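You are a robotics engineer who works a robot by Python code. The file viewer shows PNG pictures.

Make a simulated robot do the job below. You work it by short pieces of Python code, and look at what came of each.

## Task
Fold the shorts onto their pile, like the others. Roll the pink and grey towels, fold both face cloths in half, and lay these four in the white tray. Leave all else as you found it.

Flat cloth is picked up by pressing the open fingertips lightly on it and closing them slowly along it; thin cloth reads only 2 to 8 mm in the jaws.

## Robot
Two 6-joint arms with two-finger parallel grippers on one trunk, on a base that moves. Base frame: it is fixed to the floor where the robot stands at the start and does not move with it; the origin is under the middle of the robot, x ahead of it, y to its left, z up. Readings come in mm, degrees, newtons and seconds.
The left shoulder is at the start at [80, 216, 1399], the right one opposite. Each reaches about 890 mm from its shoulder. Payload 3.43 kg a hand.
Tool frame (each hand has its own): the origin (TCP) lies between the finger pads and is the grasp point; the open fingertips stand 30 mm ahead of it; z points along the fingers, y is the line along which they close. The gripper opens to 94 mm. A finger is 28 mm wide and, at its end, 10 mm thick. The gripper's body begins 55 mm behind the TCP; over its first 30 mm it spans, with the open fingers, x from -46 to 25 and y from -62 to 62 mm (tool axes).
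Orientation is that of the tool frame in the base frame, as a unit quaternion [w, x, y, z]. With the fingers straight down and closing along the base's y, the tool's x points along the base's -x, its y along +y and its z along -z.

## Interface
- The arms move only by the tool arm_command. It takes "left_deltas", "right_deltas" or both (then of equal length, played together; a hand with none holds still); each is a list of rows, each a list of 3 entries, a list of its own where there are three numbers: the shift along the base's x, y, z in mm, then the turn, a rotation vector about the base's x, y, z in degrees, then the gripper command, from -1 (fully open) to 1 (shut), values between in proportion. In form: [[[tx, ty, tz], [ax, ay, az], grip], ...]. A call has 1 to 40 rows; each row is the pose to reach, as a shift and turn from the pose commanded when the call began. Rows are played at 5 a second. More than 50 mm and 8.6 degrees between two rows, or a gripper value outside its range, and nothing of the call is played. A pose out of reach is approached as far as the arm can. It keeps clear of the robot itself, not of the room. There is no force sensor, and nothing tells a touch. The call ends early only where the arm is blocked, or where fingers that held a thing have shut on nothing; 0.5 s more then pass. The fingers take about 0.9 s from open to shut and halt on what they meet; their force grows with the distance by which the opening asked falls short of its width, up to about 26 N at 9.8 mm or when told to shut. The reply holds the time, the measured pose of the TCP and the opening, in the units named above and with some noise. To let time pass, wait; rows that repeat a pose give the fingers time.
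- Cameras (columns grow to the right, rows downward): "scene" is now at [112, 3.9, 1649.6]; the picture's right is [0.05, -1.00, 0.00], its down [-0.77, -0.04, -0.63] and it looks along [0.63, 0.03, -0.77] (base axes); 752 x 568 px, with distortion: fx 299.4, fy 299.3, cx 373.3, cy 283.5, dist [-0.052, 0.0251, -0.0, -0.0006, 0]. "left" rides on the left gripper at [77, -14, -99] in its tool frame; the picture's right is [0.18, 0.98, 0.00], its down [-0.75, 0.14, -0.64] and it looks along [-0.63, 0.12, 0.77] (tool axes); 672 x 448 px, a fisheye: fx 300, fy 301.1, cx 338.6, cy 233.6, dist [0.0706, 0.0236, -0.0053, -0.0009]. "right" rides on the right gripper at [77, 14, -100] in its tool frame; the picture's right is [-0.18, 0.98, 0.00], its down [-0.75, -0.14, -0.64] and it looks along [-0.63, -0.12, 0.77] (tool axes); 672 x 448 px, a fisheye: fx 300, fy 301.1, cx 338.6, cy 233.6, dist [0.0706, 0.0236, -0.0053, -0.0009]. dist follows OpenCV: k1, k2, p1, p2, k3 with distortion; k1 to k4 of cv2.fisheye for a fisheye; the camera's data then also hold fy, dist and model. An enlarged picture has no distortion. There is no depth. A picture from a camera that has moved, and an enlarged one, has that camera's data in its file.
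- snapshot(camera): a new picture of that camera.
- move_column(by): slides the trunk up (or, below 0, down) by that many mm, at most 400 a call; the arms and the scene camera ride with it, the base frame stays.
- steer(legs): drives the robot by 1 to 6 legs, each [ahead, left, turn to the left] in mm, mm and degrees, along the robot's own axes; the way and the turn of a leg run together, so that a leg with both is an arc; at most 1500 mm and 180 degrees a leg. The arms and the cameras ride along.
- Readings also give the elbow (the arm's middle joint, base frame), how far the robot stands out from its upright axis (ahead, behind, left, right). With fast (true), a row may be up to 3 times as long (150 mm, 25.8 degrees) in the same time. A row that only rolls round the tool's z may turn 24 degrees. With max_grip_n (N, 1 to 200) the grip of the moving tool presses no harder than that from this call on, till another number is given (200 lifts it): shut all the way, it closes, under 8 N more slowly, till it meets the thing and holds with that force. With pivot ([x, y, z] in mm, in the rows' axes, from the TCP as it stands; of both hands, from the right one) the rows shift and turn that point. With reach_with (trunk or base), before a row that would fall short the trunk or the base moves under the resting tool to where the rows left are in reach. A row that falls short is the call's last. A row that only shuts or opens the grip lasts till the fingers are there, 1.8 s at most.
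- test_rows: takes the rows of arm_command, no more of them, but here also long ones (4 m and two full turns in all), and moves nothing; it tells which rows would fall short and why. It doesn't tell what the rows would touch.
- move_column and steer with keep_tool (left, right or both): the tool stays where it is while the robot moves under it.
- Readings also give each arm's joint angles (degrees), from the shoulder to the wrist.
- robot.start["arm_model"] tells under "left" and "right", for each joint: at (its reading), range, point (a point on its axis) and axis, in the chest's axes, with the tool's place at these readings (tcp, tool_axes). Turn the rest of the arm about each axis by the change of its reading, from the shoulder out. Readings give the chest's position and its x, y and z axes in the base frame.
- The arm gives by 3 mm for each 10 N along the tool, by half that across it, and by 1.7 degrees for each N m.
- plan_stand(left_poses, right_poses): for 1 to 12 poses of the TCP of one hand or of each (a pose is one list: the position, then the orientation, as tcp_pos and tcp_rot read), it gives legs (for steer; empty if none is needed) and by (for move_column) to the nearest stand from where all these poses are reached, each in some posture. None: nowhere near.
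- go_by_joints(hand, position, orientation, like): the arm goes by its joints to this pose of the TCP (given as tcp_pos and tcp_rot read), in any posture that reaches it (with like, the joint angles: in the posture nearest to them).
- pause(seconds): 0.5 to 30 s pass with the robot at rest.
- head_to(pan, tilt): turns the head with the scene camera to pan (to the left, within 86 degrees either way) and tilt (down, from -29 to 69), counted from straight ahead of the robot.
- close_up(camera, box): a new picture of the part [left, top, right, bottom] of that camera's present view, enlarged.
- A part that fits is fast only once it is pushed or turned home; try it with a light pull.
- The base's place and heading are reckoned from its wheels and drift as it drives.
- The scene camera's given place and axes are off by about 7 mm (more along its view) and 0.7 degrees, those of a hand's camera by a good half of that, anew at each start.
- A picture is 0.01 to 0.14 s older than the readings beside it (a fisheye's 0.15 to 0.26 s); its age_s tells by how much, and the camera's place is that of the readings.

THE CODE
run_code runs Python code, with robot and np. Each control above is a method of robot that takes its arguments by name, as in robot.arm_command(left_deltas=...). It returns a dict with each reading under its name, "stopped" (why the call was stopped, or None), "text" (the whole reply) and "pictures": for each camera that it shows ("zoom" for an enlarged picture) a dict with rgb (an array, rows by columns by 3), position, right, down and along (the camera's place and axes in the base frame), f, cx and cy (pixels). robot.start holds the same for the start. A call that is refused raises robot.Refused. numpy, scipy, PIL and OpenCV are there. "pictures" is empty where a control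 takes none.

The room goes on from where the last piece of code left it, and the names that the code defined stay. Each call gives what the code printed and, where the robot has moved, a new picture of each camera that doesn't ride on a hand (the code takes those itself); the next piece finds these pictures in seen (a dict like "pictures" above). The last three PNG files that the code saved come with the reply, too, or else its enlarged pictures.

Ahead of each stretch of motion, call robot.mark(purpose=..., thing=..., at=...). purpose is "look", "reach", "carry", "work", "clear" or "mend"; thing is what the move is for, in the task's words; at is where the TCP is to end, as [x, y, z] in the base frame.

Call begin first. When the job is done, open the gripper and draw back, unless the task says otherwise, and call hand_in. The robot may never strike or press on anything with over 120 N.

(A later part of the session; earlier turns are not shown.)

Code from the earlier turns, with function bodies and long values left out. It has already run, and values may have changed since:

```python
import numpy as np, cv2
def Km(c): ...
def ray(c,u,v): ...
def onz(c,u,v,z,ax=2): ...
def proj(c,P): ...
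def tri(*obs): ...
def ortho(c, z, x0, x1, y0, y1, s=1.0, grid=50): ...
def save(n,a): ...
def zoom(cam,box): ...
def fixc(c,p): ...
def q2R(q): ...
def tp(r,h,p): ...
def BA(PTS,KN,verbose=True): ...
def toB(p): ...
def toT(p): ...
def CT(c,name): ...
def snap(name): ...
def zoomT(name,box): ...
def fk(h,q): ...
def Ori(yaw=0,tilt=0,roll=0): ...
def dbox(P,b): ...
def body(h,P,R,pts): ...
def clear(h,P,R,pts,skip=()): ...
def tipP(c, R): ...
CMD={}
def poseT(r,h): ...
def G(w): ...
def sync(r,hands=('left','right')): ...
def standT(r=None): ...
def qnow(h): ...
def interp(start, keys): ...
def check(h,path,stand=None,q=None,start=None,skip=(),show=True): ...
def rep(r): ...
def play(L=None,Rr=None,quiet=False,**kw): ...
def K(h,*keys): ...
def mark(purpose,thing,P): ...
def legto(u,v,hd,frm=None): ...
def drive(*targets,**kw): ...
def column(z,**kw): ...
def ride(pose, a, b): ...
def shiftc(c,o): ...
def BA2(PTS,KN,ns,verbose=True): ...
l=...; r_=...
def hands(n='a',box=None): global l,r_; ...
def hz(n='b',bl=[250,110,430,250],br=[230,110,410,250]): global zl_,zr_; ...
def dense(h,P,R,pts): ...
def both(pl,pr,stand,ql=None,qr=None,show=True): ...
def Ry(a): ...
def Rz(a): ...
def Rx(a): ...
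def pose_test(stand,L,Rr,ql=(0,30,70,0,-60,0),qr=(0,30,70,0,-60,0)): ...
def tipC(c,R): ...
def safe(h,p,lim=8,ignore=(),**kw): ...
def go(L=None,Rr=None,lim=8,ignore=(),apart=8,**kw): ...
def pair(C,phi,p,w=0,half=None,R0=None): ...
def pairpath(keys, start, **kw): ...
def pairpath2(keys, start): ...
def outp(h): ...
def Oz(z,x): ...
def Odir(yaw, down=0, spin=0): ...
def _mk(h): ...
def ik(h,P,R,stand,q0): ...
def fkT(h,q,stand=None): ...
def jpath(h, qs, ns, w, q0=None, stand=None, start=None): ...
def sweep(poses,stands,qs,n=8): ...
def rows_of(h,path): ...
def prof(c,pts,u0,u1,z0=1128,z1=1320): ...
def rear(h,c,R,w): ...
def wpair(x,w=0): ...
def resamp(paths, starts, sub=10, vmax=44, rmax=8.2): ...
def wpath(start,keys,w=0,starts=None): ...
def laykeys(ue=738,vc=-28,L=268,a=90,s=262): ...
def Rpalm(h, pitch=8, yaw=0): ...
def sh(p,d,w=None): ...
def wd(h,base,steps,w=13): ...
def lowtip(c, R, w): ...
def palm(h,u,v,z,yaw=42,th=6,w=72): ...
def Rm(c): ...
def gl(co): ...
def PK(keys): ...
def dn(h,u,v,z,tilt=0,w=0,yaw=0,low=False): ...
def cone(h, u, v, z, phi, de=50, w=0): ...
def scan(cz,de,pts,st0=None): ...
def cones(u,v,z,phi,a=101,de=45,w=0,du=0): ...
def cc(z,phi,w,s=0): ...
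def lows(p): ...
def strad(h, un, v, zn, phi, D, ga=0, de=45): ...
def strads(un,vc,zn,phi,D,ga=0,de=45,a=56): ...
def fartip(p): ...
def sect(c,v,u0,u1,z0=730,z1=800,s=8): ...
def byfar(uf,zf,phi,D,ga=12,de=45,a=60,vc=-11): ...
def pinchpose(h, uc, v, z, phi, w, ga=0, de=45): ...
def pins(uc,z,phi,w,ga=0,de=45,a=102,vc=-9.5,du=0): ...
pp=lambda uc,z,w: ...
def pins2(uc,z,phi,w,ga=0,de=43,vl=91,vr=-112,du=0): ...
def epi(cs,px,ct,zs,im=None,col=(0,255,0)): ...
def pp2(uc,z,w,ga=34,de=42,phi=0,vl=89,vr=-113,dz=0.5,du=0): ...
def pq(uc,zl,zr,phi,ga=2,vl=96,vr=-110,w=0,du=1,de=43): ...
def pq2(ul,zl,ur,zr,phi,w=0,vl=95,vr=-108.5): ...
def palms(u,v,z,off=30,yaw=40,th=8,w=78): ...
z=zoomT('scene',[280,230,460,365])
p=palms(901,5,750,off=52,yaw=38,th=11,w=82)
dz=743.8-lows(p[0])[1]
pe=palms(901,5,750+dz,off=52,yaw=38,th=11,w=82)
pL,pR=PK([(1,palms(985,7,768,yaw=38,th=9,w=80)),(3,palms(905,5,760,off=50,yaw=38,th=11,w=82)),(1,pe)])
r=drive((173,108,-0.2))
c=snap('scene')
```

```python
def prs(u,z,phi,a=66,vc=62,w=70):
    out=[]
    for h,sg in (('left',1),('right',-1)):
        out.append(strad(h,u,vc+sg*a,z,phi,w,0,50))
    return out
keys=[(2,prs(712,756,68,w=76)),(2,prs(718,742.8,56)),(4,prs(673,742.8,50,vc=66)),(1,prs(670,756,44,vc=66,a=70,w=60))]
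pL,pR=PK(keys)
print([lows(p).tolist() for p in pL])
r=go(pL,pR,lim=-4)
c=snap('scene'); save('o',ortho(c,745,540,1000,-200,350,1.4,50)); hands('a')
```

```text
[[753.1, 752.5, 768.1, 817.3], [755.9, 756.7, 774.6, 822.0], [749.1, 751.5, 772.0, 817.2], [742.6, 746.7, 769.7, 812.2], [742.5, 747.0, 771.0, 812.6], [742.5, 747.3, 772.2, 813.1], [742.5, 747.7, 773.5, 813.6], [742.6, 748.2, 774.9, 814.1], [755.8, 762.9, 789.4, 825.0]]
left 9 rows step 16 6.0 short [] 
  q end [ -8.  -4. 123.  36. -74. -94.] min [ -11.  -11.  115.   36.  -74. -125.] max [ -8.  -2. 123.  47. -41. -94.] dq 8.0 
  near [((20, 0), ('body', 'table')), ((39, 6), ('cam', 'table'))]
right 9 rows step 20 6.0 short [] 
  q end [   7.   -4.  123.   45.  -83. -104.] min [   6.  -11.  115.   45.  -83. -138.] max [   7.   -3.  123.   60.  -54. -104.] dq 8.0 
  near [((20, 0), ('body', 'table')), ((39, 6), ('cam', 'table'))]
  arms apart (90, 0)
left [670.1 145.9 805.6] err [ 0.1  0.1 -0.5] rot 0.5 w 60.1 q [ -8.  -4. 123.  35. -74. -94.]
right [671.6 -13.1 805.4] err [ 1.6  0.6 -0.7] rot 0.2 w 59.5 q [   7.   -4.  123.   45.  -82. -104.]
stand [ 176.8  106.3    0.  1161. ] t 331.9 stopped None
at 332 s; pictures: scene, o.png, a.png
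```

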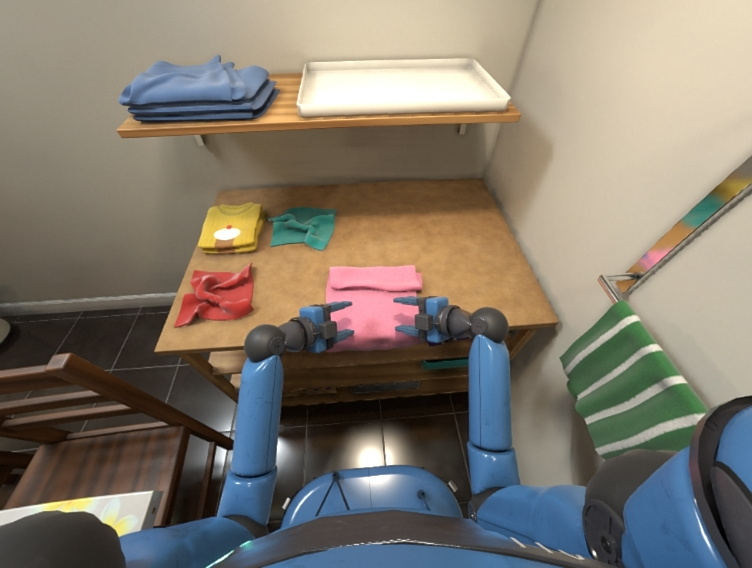

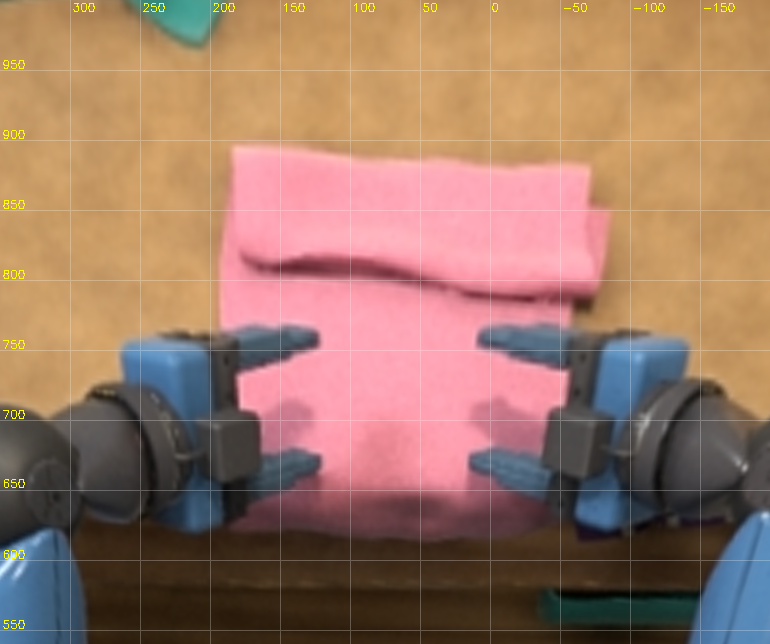

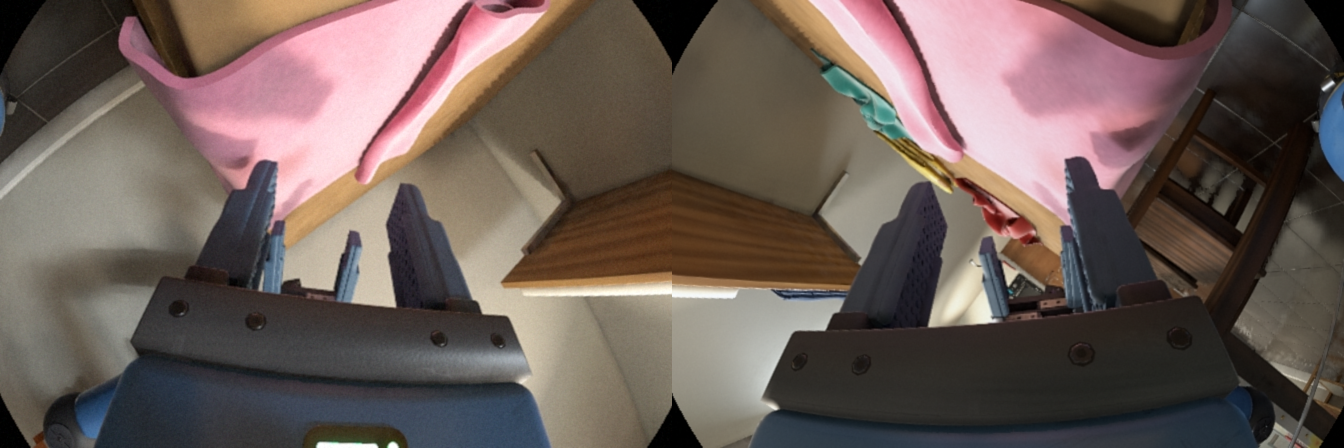

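```python
def xof():
    (Pl,Rl,_),(Pr,Rr_,_)=CMD['left'],CMD['right']
    tl=Pl+Rl[:,2]*30; tr=Pr+Rr_[:,2]*30; C=(tl+tr)/2; d=(tl-tr)/2
    be=np.degrees(np.arctan2(d[1],d[0])); zl=Rl[:,2]
    de=np.degrees(np.arcsin(-zl[2])); ga=(np.degrees(np.arctan2(zl[1],zl[0]))-(be-180)+180)%360-180
    M=Odir(be-180+ga,de,0).T@Rl; s=np.degrees(np.arctan2(M[1,0],M[0,0]))
    return [*C,be,np.linalg.norm(d),ga,de,s]
X=xof(); X[7]%=360; print(np.round(X,1))
a,b=wpair(X); print(np.abs(a[1]-CMD['left'][1]).max(),np.abs(b[1]-CMD['right'][1]).max(),a[0]-CMD['left'][0],b[0]-CMD['right'][0])
keys=[(6,[655,67,800,90,100,36,24,180]),(6,[615,68,775,90,135,31,11,95]),(7,[616,68,716,90,165,27,0,-8])]
pL,pR=wpath(X,keys,w=26)
n=len(pL); print(n)
for i in range(min(5,n)): pL[i][2]=pR[i][2]=60-(i+1)*34/5
XP=keys[-1][1]
mark('reach','pink towel',pL[-1][0])
r=go(pL,pR,lim=6)
hands('a'); z=zoomT('scene',[290,300,470,400]); save('z',z['rgb'])
```

```text
[686.   66.  789.6  90.   60.4  39.6  33.4 236.4]
6.3889486584036e-16 4.440892098500626e-16 [0. 0. 0.] [ 0. -0.  0.]
30
left 30 rows step 9 8.1 short [] 
  q end [ 25. -10.  92.  90. -88.  90.] min [ -6. -17.  92.  38. -88. -88.] max [ 25.  -5. 125.  90. -74.  90.] dq 7.0 
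  near [((11, 24), ('body', 'table'))]
right 30 rows step 9 8.1 short [] 
  q end [  38.   -4.   86.   88. -101.   90.] min [   9.  -12.   86.   47. -101.  -98.] max [ 38.  -4. 124.  88. -83.  90.] dq 7.0 
  near [((3, 29), ('fore', 'rail2')), ((11, 24), ('body', 'table'))]
  arms apart (114, 0)
NOT PLAYED
Traceback (most recent call last):
  File "code170", line 16, in <module>
    r=go(pL,pR,lim=6)
  File "code59", line 20, in go
    if not ok: print('NOT PLAYED'); raise SystemExit
                                    ^^^^^^^^^^^^^^^^
SystemExit
at 332 s; pictures: none, as the robot has not moved
```

```python
keys=[(6,[655,67,800,90,95,36,24,180]),(6,[612,69,775,90,122,32,11,95]),(7,[610,70,716,90,146,28,0,-8])]
pL,pR=wpath(X,keys,w=26)
for i in range(5): pL[i][2]=pR[i][2]=60-(i+1)*34/5
XP=keys[-1][1]
mark('reach','pink towel',pL[-1][0])
r=go(pL,pR,lim=6)
hands('a'); z=zoomT('scene',[290,300,470,400]); save('z',z['rgb'])
```

```text
left 30 rows step 9 8.2 short [] 
  q end [ 23. -13.  94.  91. -85.  89.] min [ -7. -18.  94.  38. -85. -88.] max [ 23.  -5. 125.  91. -73.  89.] dq 7.0 
  near [((18, 24), ('body', 'table'))]
right 30 rows step 9 8.2 short [] 
  q end [ 36.  -7.  89.  89. -98.  90.] min [  9. -13.  89.  47. -98. -98.] max [ 36.  -5. 124.  89. -83.  90.] dq 7.0 
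  near [((18, 24), ('body', 'table')), ((25, 29), ('fore', 'rail2'))]
  arms apart (113, 0)
left [596.8 242.4 715.5] err [ 0.9 -0.  -0.5] rot 0.2 w 26.4 q [ 23. -13.  94.  91. -85.  89.]
right [ 597.4 -102.1  715.7] err [ 1.5  0.4 -0.3] rot 0.4 w 25.7 q [ 35.  -7.  89.  89. -98.  90.]
stand [ 177.1  106.3    0.  1161. ] t 338.8 stopped None
at 339 s; pictures: scene, a.png, z.png
```

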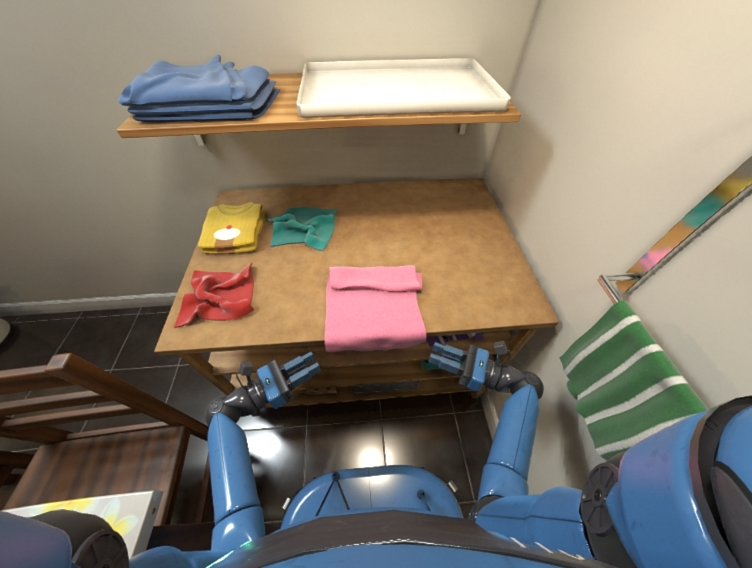

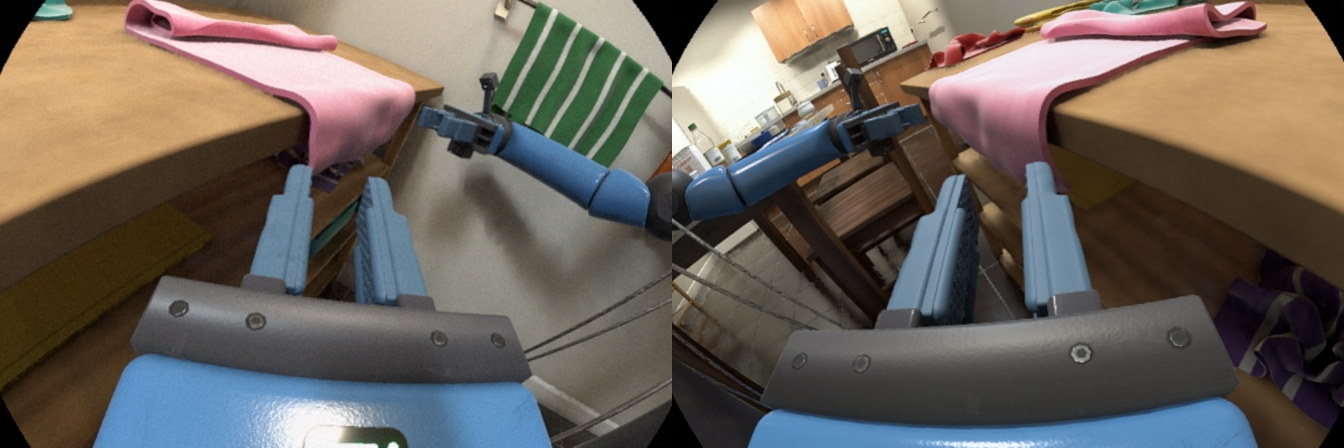

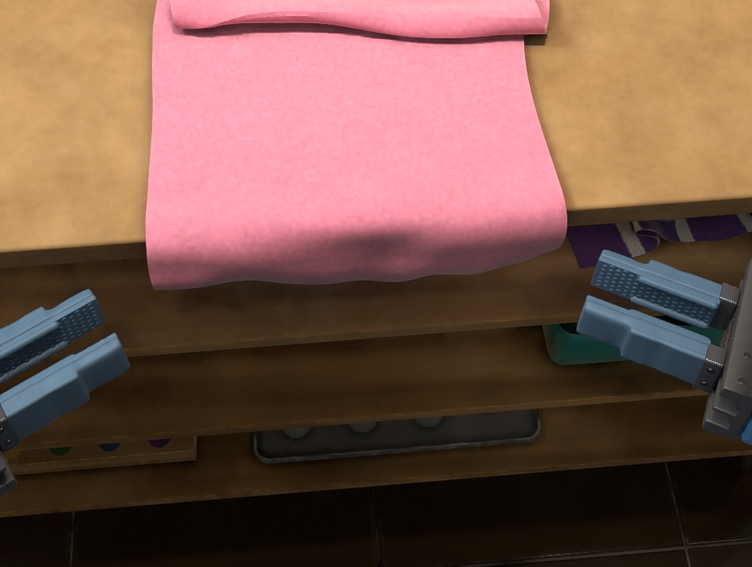

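```python
hz('zz',[250,70,390,210],[310,80,450,220])
for px in [(152,180),(147,215),(148,260),(153,288)]: print('L',[np.round(onz(z,*px,zz)) for zz in (744,720,700)])
for px in [(560,190),(567,215),(560,245)]: print('R',[np.round(onz(z,*px,zz)) for zz in (744,720,700)])
print('table edge',onz(z,60,250,740),onz(z,700,203,740))
save('sec',np.hstack([sect(l,188,610,700,670,760,7),sect(r_,-64,610,700,670,760,7)]))
```

```text
L [array([694., 191., 744.]), array([708., 194., 720.]), array([720., 197., 700.])]
L [array([670., 194., 744.]), array([683., 197., 720.]), array([694., 199., 700.])]
L [array([639., 193., 744.]), array([652., 196., 720.]), array([662., 198., 700.])]
L [array([621., 189., 744.]), array([633., 192., 720.]), array([642., 195., 700.])]
R [array([665., -62., 744.]), array([679., -67., 720.]), array([690., -72., 700.])]
R [array([648., -63., 744.]), array([660., -68., 720.]), array([671., -73., 700.])]
R [array([628., -54., 744.]), array([640., -60., 720.]), array([650., -65., 700.])]
table edge [652.5 246.1 740. ] [ 651.2 -147.4  740. ]
at 339 s; pictures: zz.png, sec.png
```

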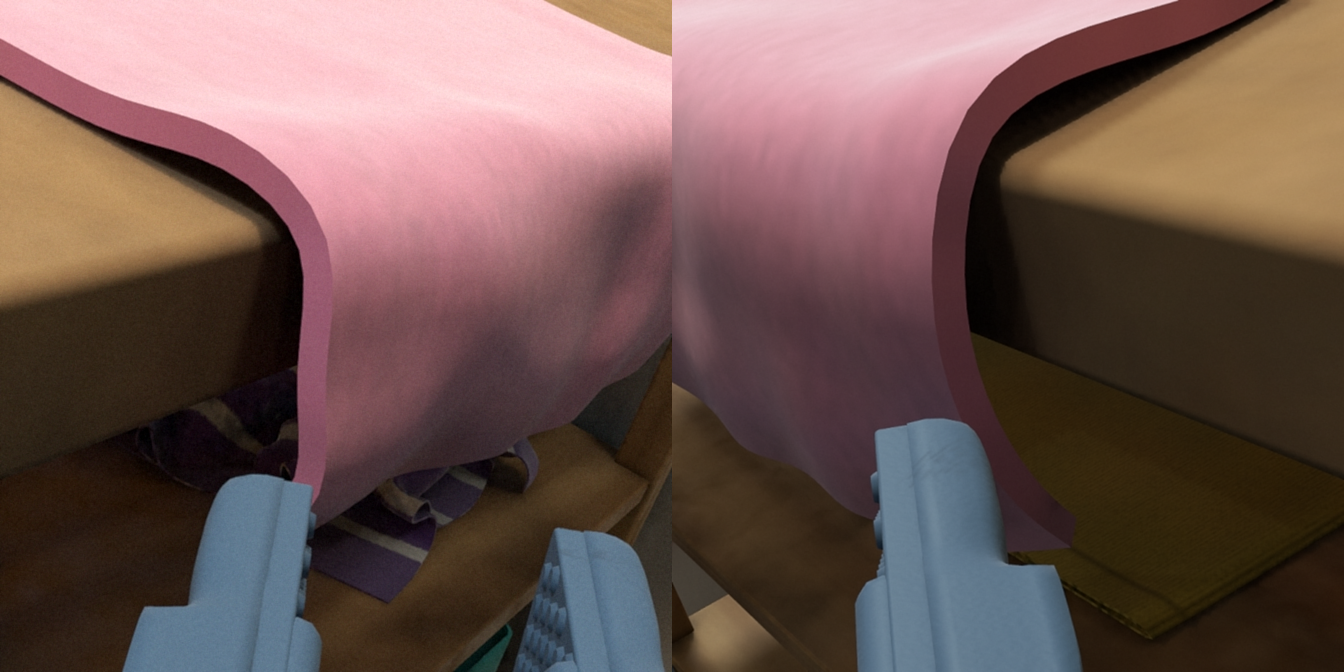

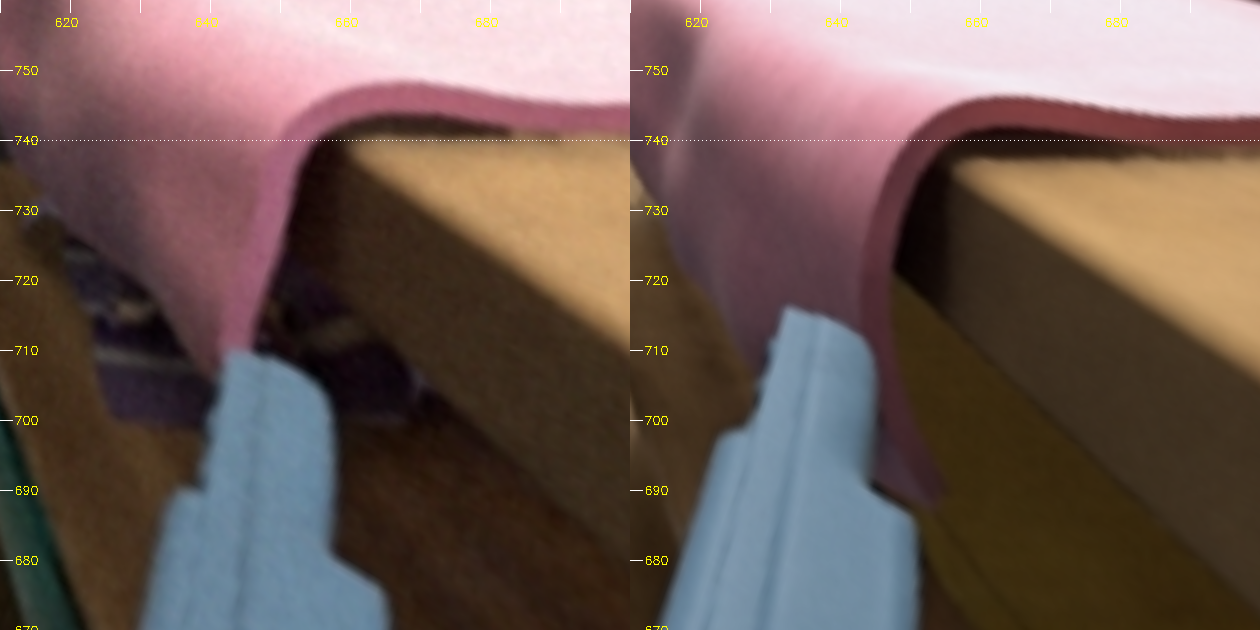

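```python
z2=zoomT('scene',[315,330,345,360]); z3=zoomT('scene',[408,325,438,355])
save('z',np.hstack([z2['rgb'],z3['rgb']]))
# underside of the top from the hand cameras: lower edge of the front face, on plane u=652
print([np.round(onz(zl_,*px,652,ax=0)) for px in [(0,472),(140,425),(290,368)]],[np.round(onz(zl_,*px,652,ax=0)) for px in [(0,305),(200,255)]])
print([np.round(onz(zr_,px[0]-672,px[1],652,ax=0)) for px in [(980,333),(1150,392),(1340,470)]],[np.round(onz(zr_,px[0]-672,px[1],652,ax=0)) for px in [(1010,190),(1340,262)]])
a=epi(z,(153,288),zl_,range(680,730,5)); b=epi(z,(560,246),zr_,range(670,730,5))
save('zz',np.hstack([a,b]))
```

```text
[array([652., 243., 724.]), array([652., 219., 723.]), array([652., 185., 723.])] [array([652., 246., 743.]), array([652., 214., 743.])]
[array([652., -58., 717.]), array([652., -90., 718.]), array([ 652., -116.,  718.])] [array([652., -72., 737.]), array([ 652., -118.,  737.])]
at 339 s; pictures: z.png, zz.png
```

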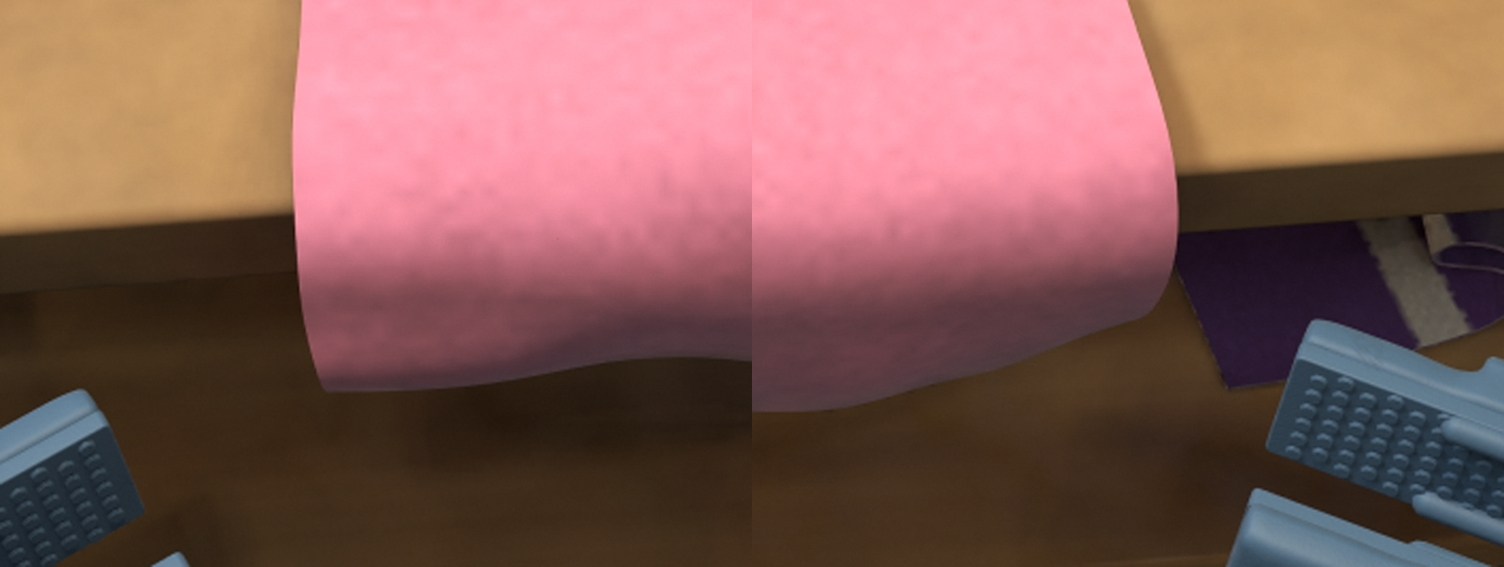

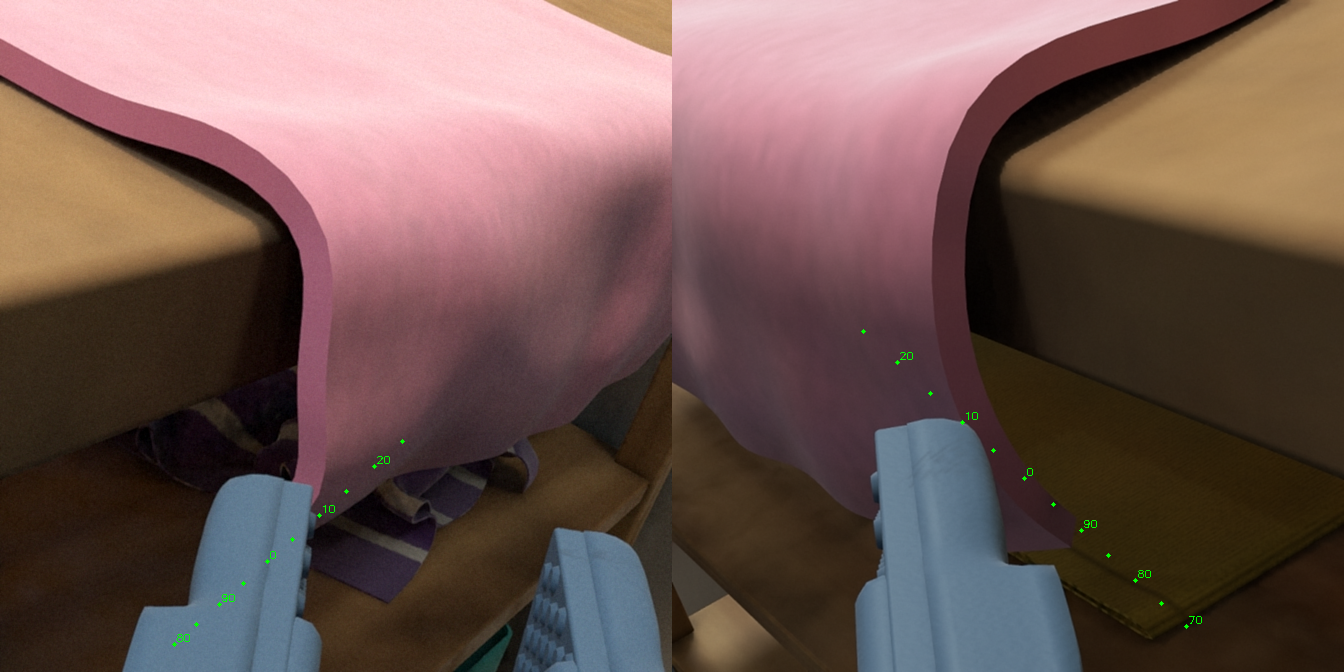

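```python
def sd(h,u,v,z,ga,w,s=0,de=0):
    sg=1 if h=='left' else -1
    R=Odir(-sg*(90-ga),de,sg*s); return [tipC(np.array([u,v,z],float),R),R,w]
kl=[(2,sd('left',630,208,702,33,26)),(1,sd('left',637,198,702,33,26)),(2,sd('left',641,180,702,33,26)),(2,sd('left',634,180,707,32,10)),(1,sd('left',633,180,707,32,0))]
kr=[(2,sd('right',638,-78,701,33,26)),(1,sd('right',647,-68,701,33,26)),(2,sd('right',650,-50,701,33,26)),(2,sd('right',643,-50,700,32,10)),(1,sd('right',642,-50,700,32,0))]
pL=K('left',*[(n,*p) for n,p in kl]); pR=K('right',*[(n,*p) for n,p in kr])
def gapT(p):
    P,R,w=p; pts=[(x,y,zz) for x in (-14,14) for y in (-(w/2+10),w/2+10) for zz in (30,10)]+[(x,y,zz) for x in (-15,15) for y in (-(w/2+15),w/2+15) for zz in (10,-20,-55)]+[(x,y,-55) for x in (-25,18,25) for y in (-51,51)]
    Q=P+np.array(pts)@R.T
    return round(float(np.min(np.maximum(652-Q[:,0],np.maximum(720-Q[:,2],Q[:,2]-740)))),1)
print([gapT(p) for p in pL],[gapT(p) for p in pR])
assert min(gapT(p) for p in pL+pR)>0.5
mark('reach','pink towel',pL[-1][0])
r=go(pL,pR,lim=6,ignore=('table',))
hz('zz',[250,90,410,250],[270,90,430,250]); z=zoomT('scene',[300,310,450,390]); save('z',z['rgb'])
```

```text
[10.8, 4.0, 3.0, 3.0, 3.0, 1.5, 5.3, 10.5] [6.1, 4.0, 4.0, 4.0, 4.0, 4.5, 5.0, 6.0]
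left 8 rows step 14 4.7 short [] 
  q end [ 13. -13.  93.  94. -71.  79.] min [ 12. -13.  91.  92. -81.  78.] max [ 21. -12.  93.  94. -70.  84.] dq 5.0 
  near [((6, 4), ('body', 'table'))]
right 8 rows step 18 4.7 short [] 
  q end [ 28.  -7.  86.  91. -86.  79.] min [ 27.  -7.  85.  89. -94.  79.] max [ 34.  -6.  87.  91. -85.  84.] dq 5.0 
  near [((-3, 4), ('body', 'table')), ((29, 0), ('fore', 'rail2'))]
  arms apart (215, 4)
NOT PLAYED
Traceback (most recent call last):
  File "code174", line 14, in <module>
    r=go(pL,pR,lim=6,ignore=('table',))
  File "code59", line 20, in go
    if not ok: print('NOT PLAYED'); raise SystemExit
                                    ^^^^^^^^^^^^^^^^
SystemExit
at 339 s; pictures: none, as the robot has not moved
```

```python
r=go(pL,pR,lim=-4)
hz('zz',[250,90,410,250],[270,90,430,250]); z=zoomT('scene',[300,310,450,390]); save('z',z['rgb'])
```

```text
left 8 rows step 14 4.7 short [] 
  q end [ 13. -13.  93.  94. -71.  79.] min [ 12. -13.  91.  92. -81.  78.] max [ 21. -12.  93.  94. -70.  84.] dq 5.0 
  near [((6, 4), ('body', 'table'))]
right 8 rows step 18 4.7 short [] 
  q end [ 28.  -7.  86.  91. -86.  79.] min [ 27.  -7.  85.  89. -94.  79.] max [ 34.  -6.  87.  91. -85.  84.] dq 5.0 
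  near [((-3, 4), ('body', 'table')), ((29, 0), ('fore', 'rail2'))]
  arms apart (215, 4)
left [617.9 205.1 706.3] err [ 0.8 -0.3 -0.7] rot 0.2 w 3.4 q [ 13. -13.  93.  94. -71.  79.]
right [627.7 -75.  699. ] err [ 1.6  0.4 -1. ] rot 0.3 w 2.8 q [ 28.  -7.  86.  91. -86.  79.]
stand [ 177.   106.4    0.  1161. ] t 340.9 stopped None
at 341 s; pictures: scene, zz.png, z.png
```

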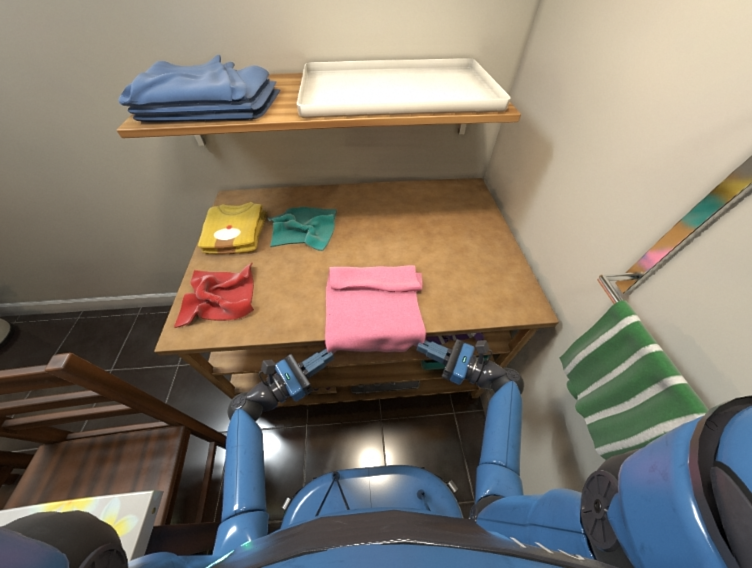

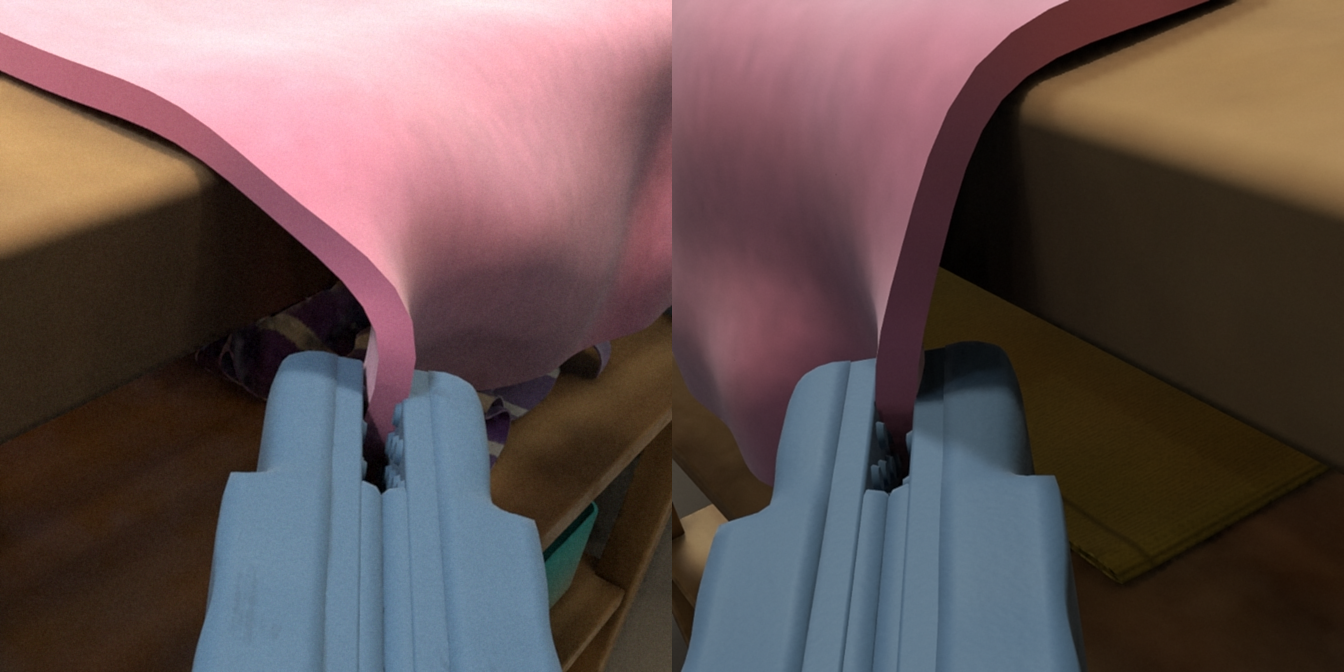

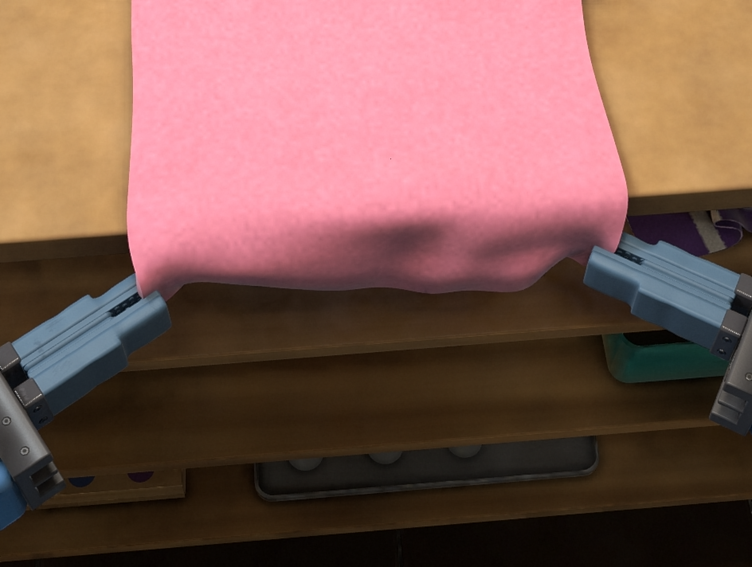

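```python
kl=[(1,sd('left',634,180,706,32,14)),(2,sd('left',638,171,706,32,14)),(1,sd('left',637,171,706,32,0))]
kr=[(1,sd('right',642,-50,700,32,14)),(2,sd('right',644,-44,700,32,14)),(1,sd('right',643,-44,700,32,0))]
pL=K('left',*[(n,*p) for n,p in kl]); pR=K('right',*[(n,*p) for n,p in kr])
print([gapT(p) for p in pL],[gapT(p) for p in pR])
assert min(gapT(p) for p in pL+pR)>0.5
r=go(pL,pR,lim=-4)
hz('zz',[250,90,410,250],[270,90,430,250]); z=zoomT('scene',[300,310,450,390]); save('z',z['rgb'])
```

```text
[3.6, 1.3, 0.0, 6.5] [5.0, 5.0, 5.0, 6.0]
Traceback (most recent call last):
  File "code176", line 5, in <module>
    assert min(gapT(p) for p in pL+pR)>0.5
           ^^^^^^^^^^^^^^^^^^^^^^^^^^^^^^^
AssertionError
at 341 s; pictures: none, as the robot has not moved
```

```python
kl=[(1,sd('left',633,180,706,32,14)),(2,sd('left',635,170.5,706,32,14)),(1,sd('left',634.5,170.5,706,32,0))]
pL=K('left',*[(n,*p) for n,p in kl])
print([gapT(p) for p in pL],[gapT(p) for p in pR])
assert min(gapT(p) for p in pL+pR)>0.5
r=go(pL,pR,lim=-4)
hz('zz',[250,90,410,250],[270,90,430,250]); z=zoomT('scene',[300,310,450,390]); save('z',z['rgb'])
```

```text
[4.6, 3.6, 2.6, 9.0] [5.0, 5.0, 5.0, 6.0]
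left 4 rows step 5 0 short [] 
  q end [ 11. -13.  93.  94. -69.  79.] min [ 11. -13.  93.  94. -71.  79.] max [ 13. -13.  93.  94. -69.  79.] dq 1.0 
  near [((10, 2), ('body', 'table'))]
right 4 rows step 3 0 short [] 
  q end [ 27.  -7.  86.  91. -85.  79.] min [ 27.  -7.  86.  91. -86.  79.] max [ 28.  -7.  86.  91. -85.  79.] dq 1.0 
  near [((1, 2), ('body', 'table'))]
  arms apart (200, 2)
left [619.4 196.  705.3] err [ 0.8  0.1 -0.7] rot 0.1 w 3.1 q [ 11. -13.  93.  94. -69.  78.]
right [628.7 -68.9 698.9] err [ 1.6  0.5 -1.1] rot 0.2 w 2.8 q [ 27.  -7.  86.  91. -85.  78.]
stand [ 177.   106.3    0.  1161. ] t 342.6 stopped None
at 343 s; pictures: scene, zz.png, z.png
```

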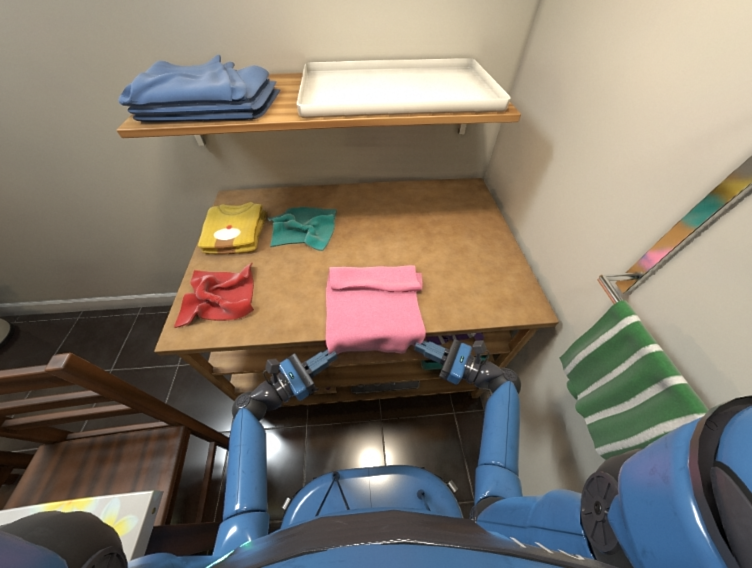

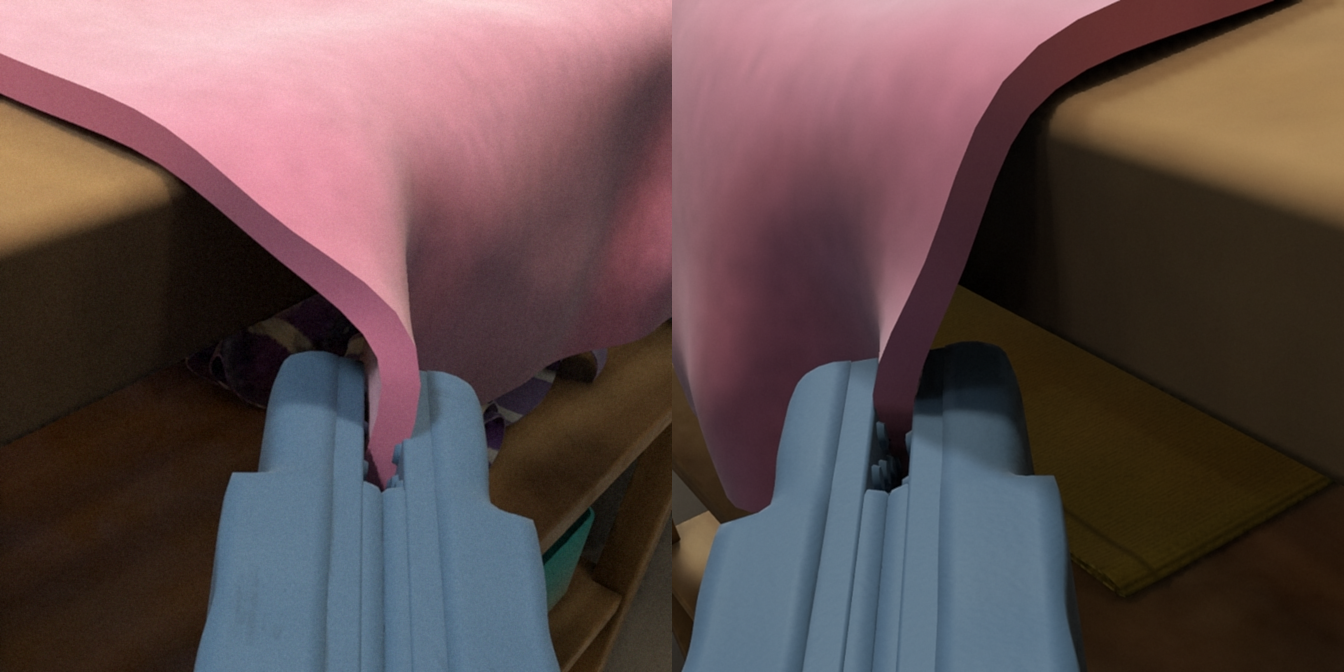

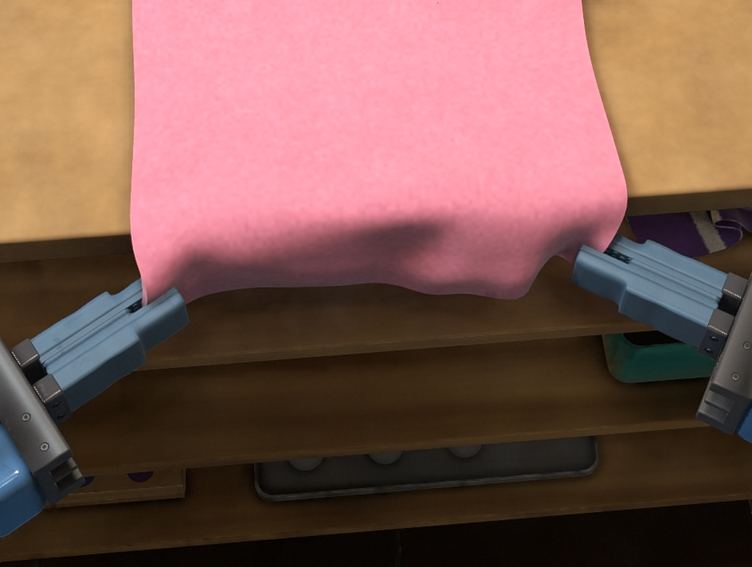

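```python
X=xof(); print(np.round(X,1))
keys=[(2,[618,63.5,712,91,111,25,0,0]),(4,[596,64,775,90,115,5,0,15])]
pL,pR=wpath(X,keys,w=0)
# blend out the small left/right difference in height
for i in range(len(pL)):
    k=max(0,1-(i+1)/3); pL[i][0]=pL[i][0]+np.array([0,0,3*k]); pR[i][0]=pR[i][0]-np.array([0,0,3*k])
print([gapT(p) for p in pL],[gapT(p) for p in pR])
XW=keys[-1][1]
mark('work','pink towel',[595,200,1060])
r=go(pL,pR,lim=2)
hz('zz',[240,60,440,260],[240,60,440,260]); z=zoomT('scene',[290,290,460,400]); save('z',z['rgb'])
```

```text
[638.8  63.2 703.   92.3 107.4  29.7  -0.   -0. ]
[17.7, 25.1, 27.6, 25.2, 21.0, 15.0, 24.1] [11.3, 18.9, 21.9, 21.7, 19.4, 14.5, 24.1]
left 7 rows step 18 7.1 short [] 
  q end [  16.   -4.   97.   91. -101.   78.] min [  12.  -13.   93.   90. -101.   78.] max [ 16.  -4.  97.  93. -73.  81.] dq 5.0 
  near [((2, 5), ('body', 'table'))]
right 7 rows step 18 7.0 short [] 
  q end [  29.    1.   91.   91. -114.   77.] min [  28.   -6.   85.   89. -114.   77.] max [ 30.   1.  91.  91. -92.  82.] dq 4.0 
  near [((1, 5), ('body', 'table')), ((24, 6), ('fore', 'rail2'))]
  arms apart (205, 0)
NOT PLAYED
Traceback (most recent call last):
  File "code178", line 10, in <module>
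    r=go(pL,pR,lim=2)
  File "code59", line 20, in go
    if not ok: print('NOT PLAYED'); raise SystemExit
                                    ^^^^^^^^^^^^^^^^
SystemExit
at 343 s; pictures: none, as the robot has not moved
```

```python
keys=[(2,[616,65,712,91,111,25,0,0]),(4,[592,76,778,90,115,7,0,15])]
pL,pR=wpath(X,keys,w=0)
for i in range(len(pL)):
    k=max(0,1-(i+1)/3); pL[i][0]=pL[i][0]+np.array([0,0,3*k]); pR[i][0]=pR[i][0]-np.array([0,0,3*k])
XW=keys[-1][1]
r=go(pL,pR,lim=0)
hz('zz',[240,60,440,260],[240,60,440,260]); z=zoomT('scene',[290,290,460,400]); save('z',z['rgb'])
```

```text
left 7 rows step 20 7.0 short [] 
  q end [  18.   -5.   98.   91. -101.   78.] min [  12.  -13.   93.   90. -101.   78.] max [ 18.  -5.  98.  93. -73.  81.] dq 5.0 
  near [((8, 5), ('body', 'table'))]
right 7 rows step 20 6.9 short [] 
  q end [  28.   -1.   94.   91. -111.   78.] min [  28.   -6.   85.   89. -111.   78.] max [ 30.  -1.  94.  91. -92.  82.] dq 3.0 
  near [((4, 0), ('body', 'table')), ((37, 5), ('fore', 'rail2'))]
  arms apart (205, 0)
left [589.2 220.9 777.6] err [ 0.9  0.1 -0.4] rot 0.3 w 3.1 q [  18.   -5.   98.   91. -102.   78.]
right [589.7 -68.1 777.2] err [ 1.4  0.7 -0.8] rot 0.2 w 2.5 q [  28.   -1.   94.   91. -111.   78.]
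stand [ 177.2  106.4    0.  1160.9] t 344.6 stopped None
at 345 s; pictures: scene, zz.png, z.png
```

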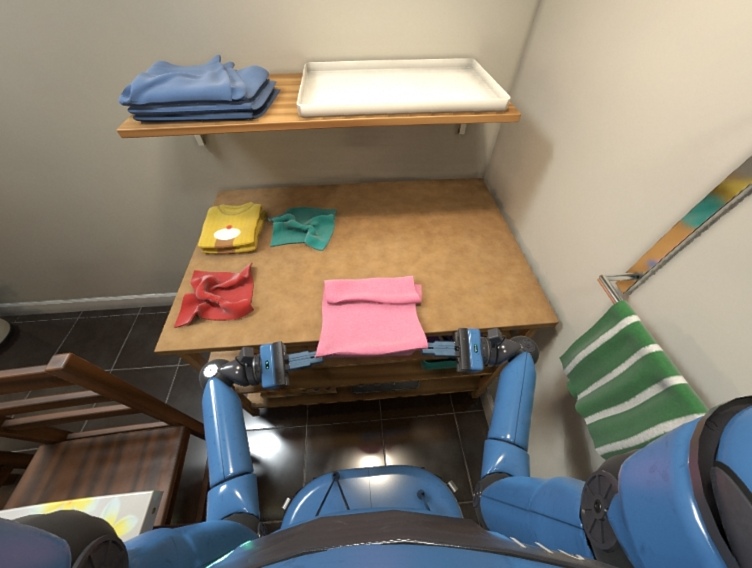

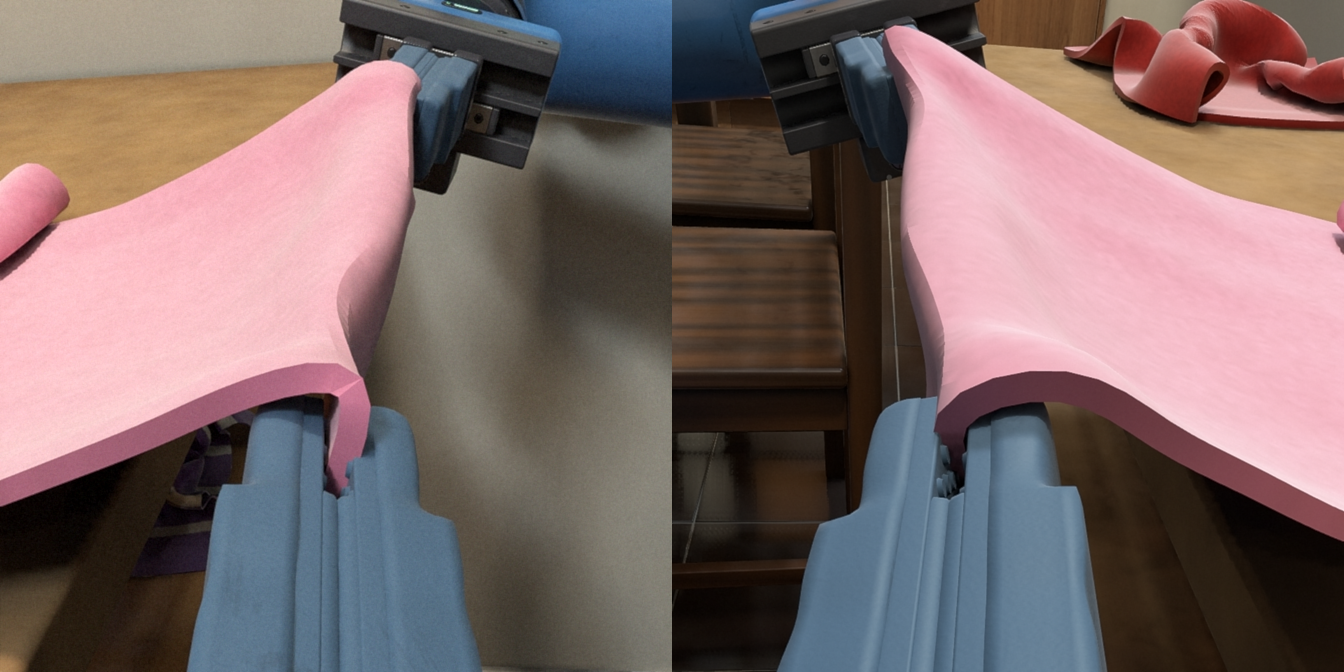

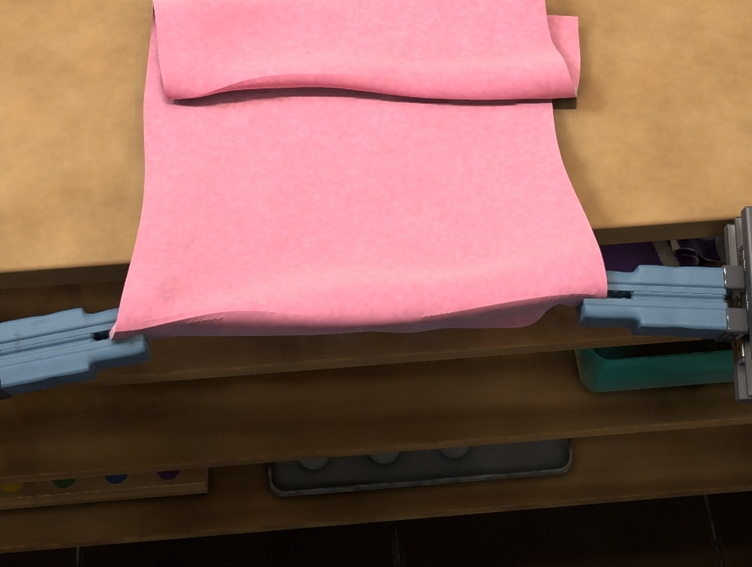

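```python
keys=[(4,[592,80,850,90,117,5,0,75]),(4,[596,84,935,90,117,3,0,140])]
pL,pR=wpath(XW,keys,w=0); XW=keys[-1][1]
r=go(pL,pR,lim=4)
hz('zz',[240,60,440,260],[240,60,440,260]); z=zoomT('scene',[280,260,470,400]); save('z',z['rgb'])
```

```text
left 16 rows step 11 7.8 short [] 
  q end [  19.    3.  118.   99. -104.  -18.] min [  19.   -5.  100.   91. -104.  -18.] max [  19.    3.  118.   99. -102.   72.] dq 6.0 
  near [((29, 0), ('body', 'table'))]
right 16 rows step 11 7.8 short [] 
  q end [  26.    6.  115.  102. -109.  -17.] min [  26.   -1.   96.   92. -111.  -17.] max [  28.    6.  115.  102. -109.   72.] dq 6.0 
  near [((29, 0), ('body', 'table')), ((37, 0), ('fore', 'rail2'))]
  arms apart (221, 0)
left [595.6 230.9 934.3] err [ 1.2 -0.1 -0.7] rot 0.3 w 3.1 q [  19.    3.  118.   98. -104.  -17.]
right [596.1 -61.8 934.7] err [ 1.7  1.1 -0.3] rot 0.3 w 2.5 q [  26.    6.  115.  102. -109.  -17.]
stand [ 176.9  106.3    0.  1161. ] t 349.1 stopped None
at 350 s; pictures: scene, zz.png, z.png
```

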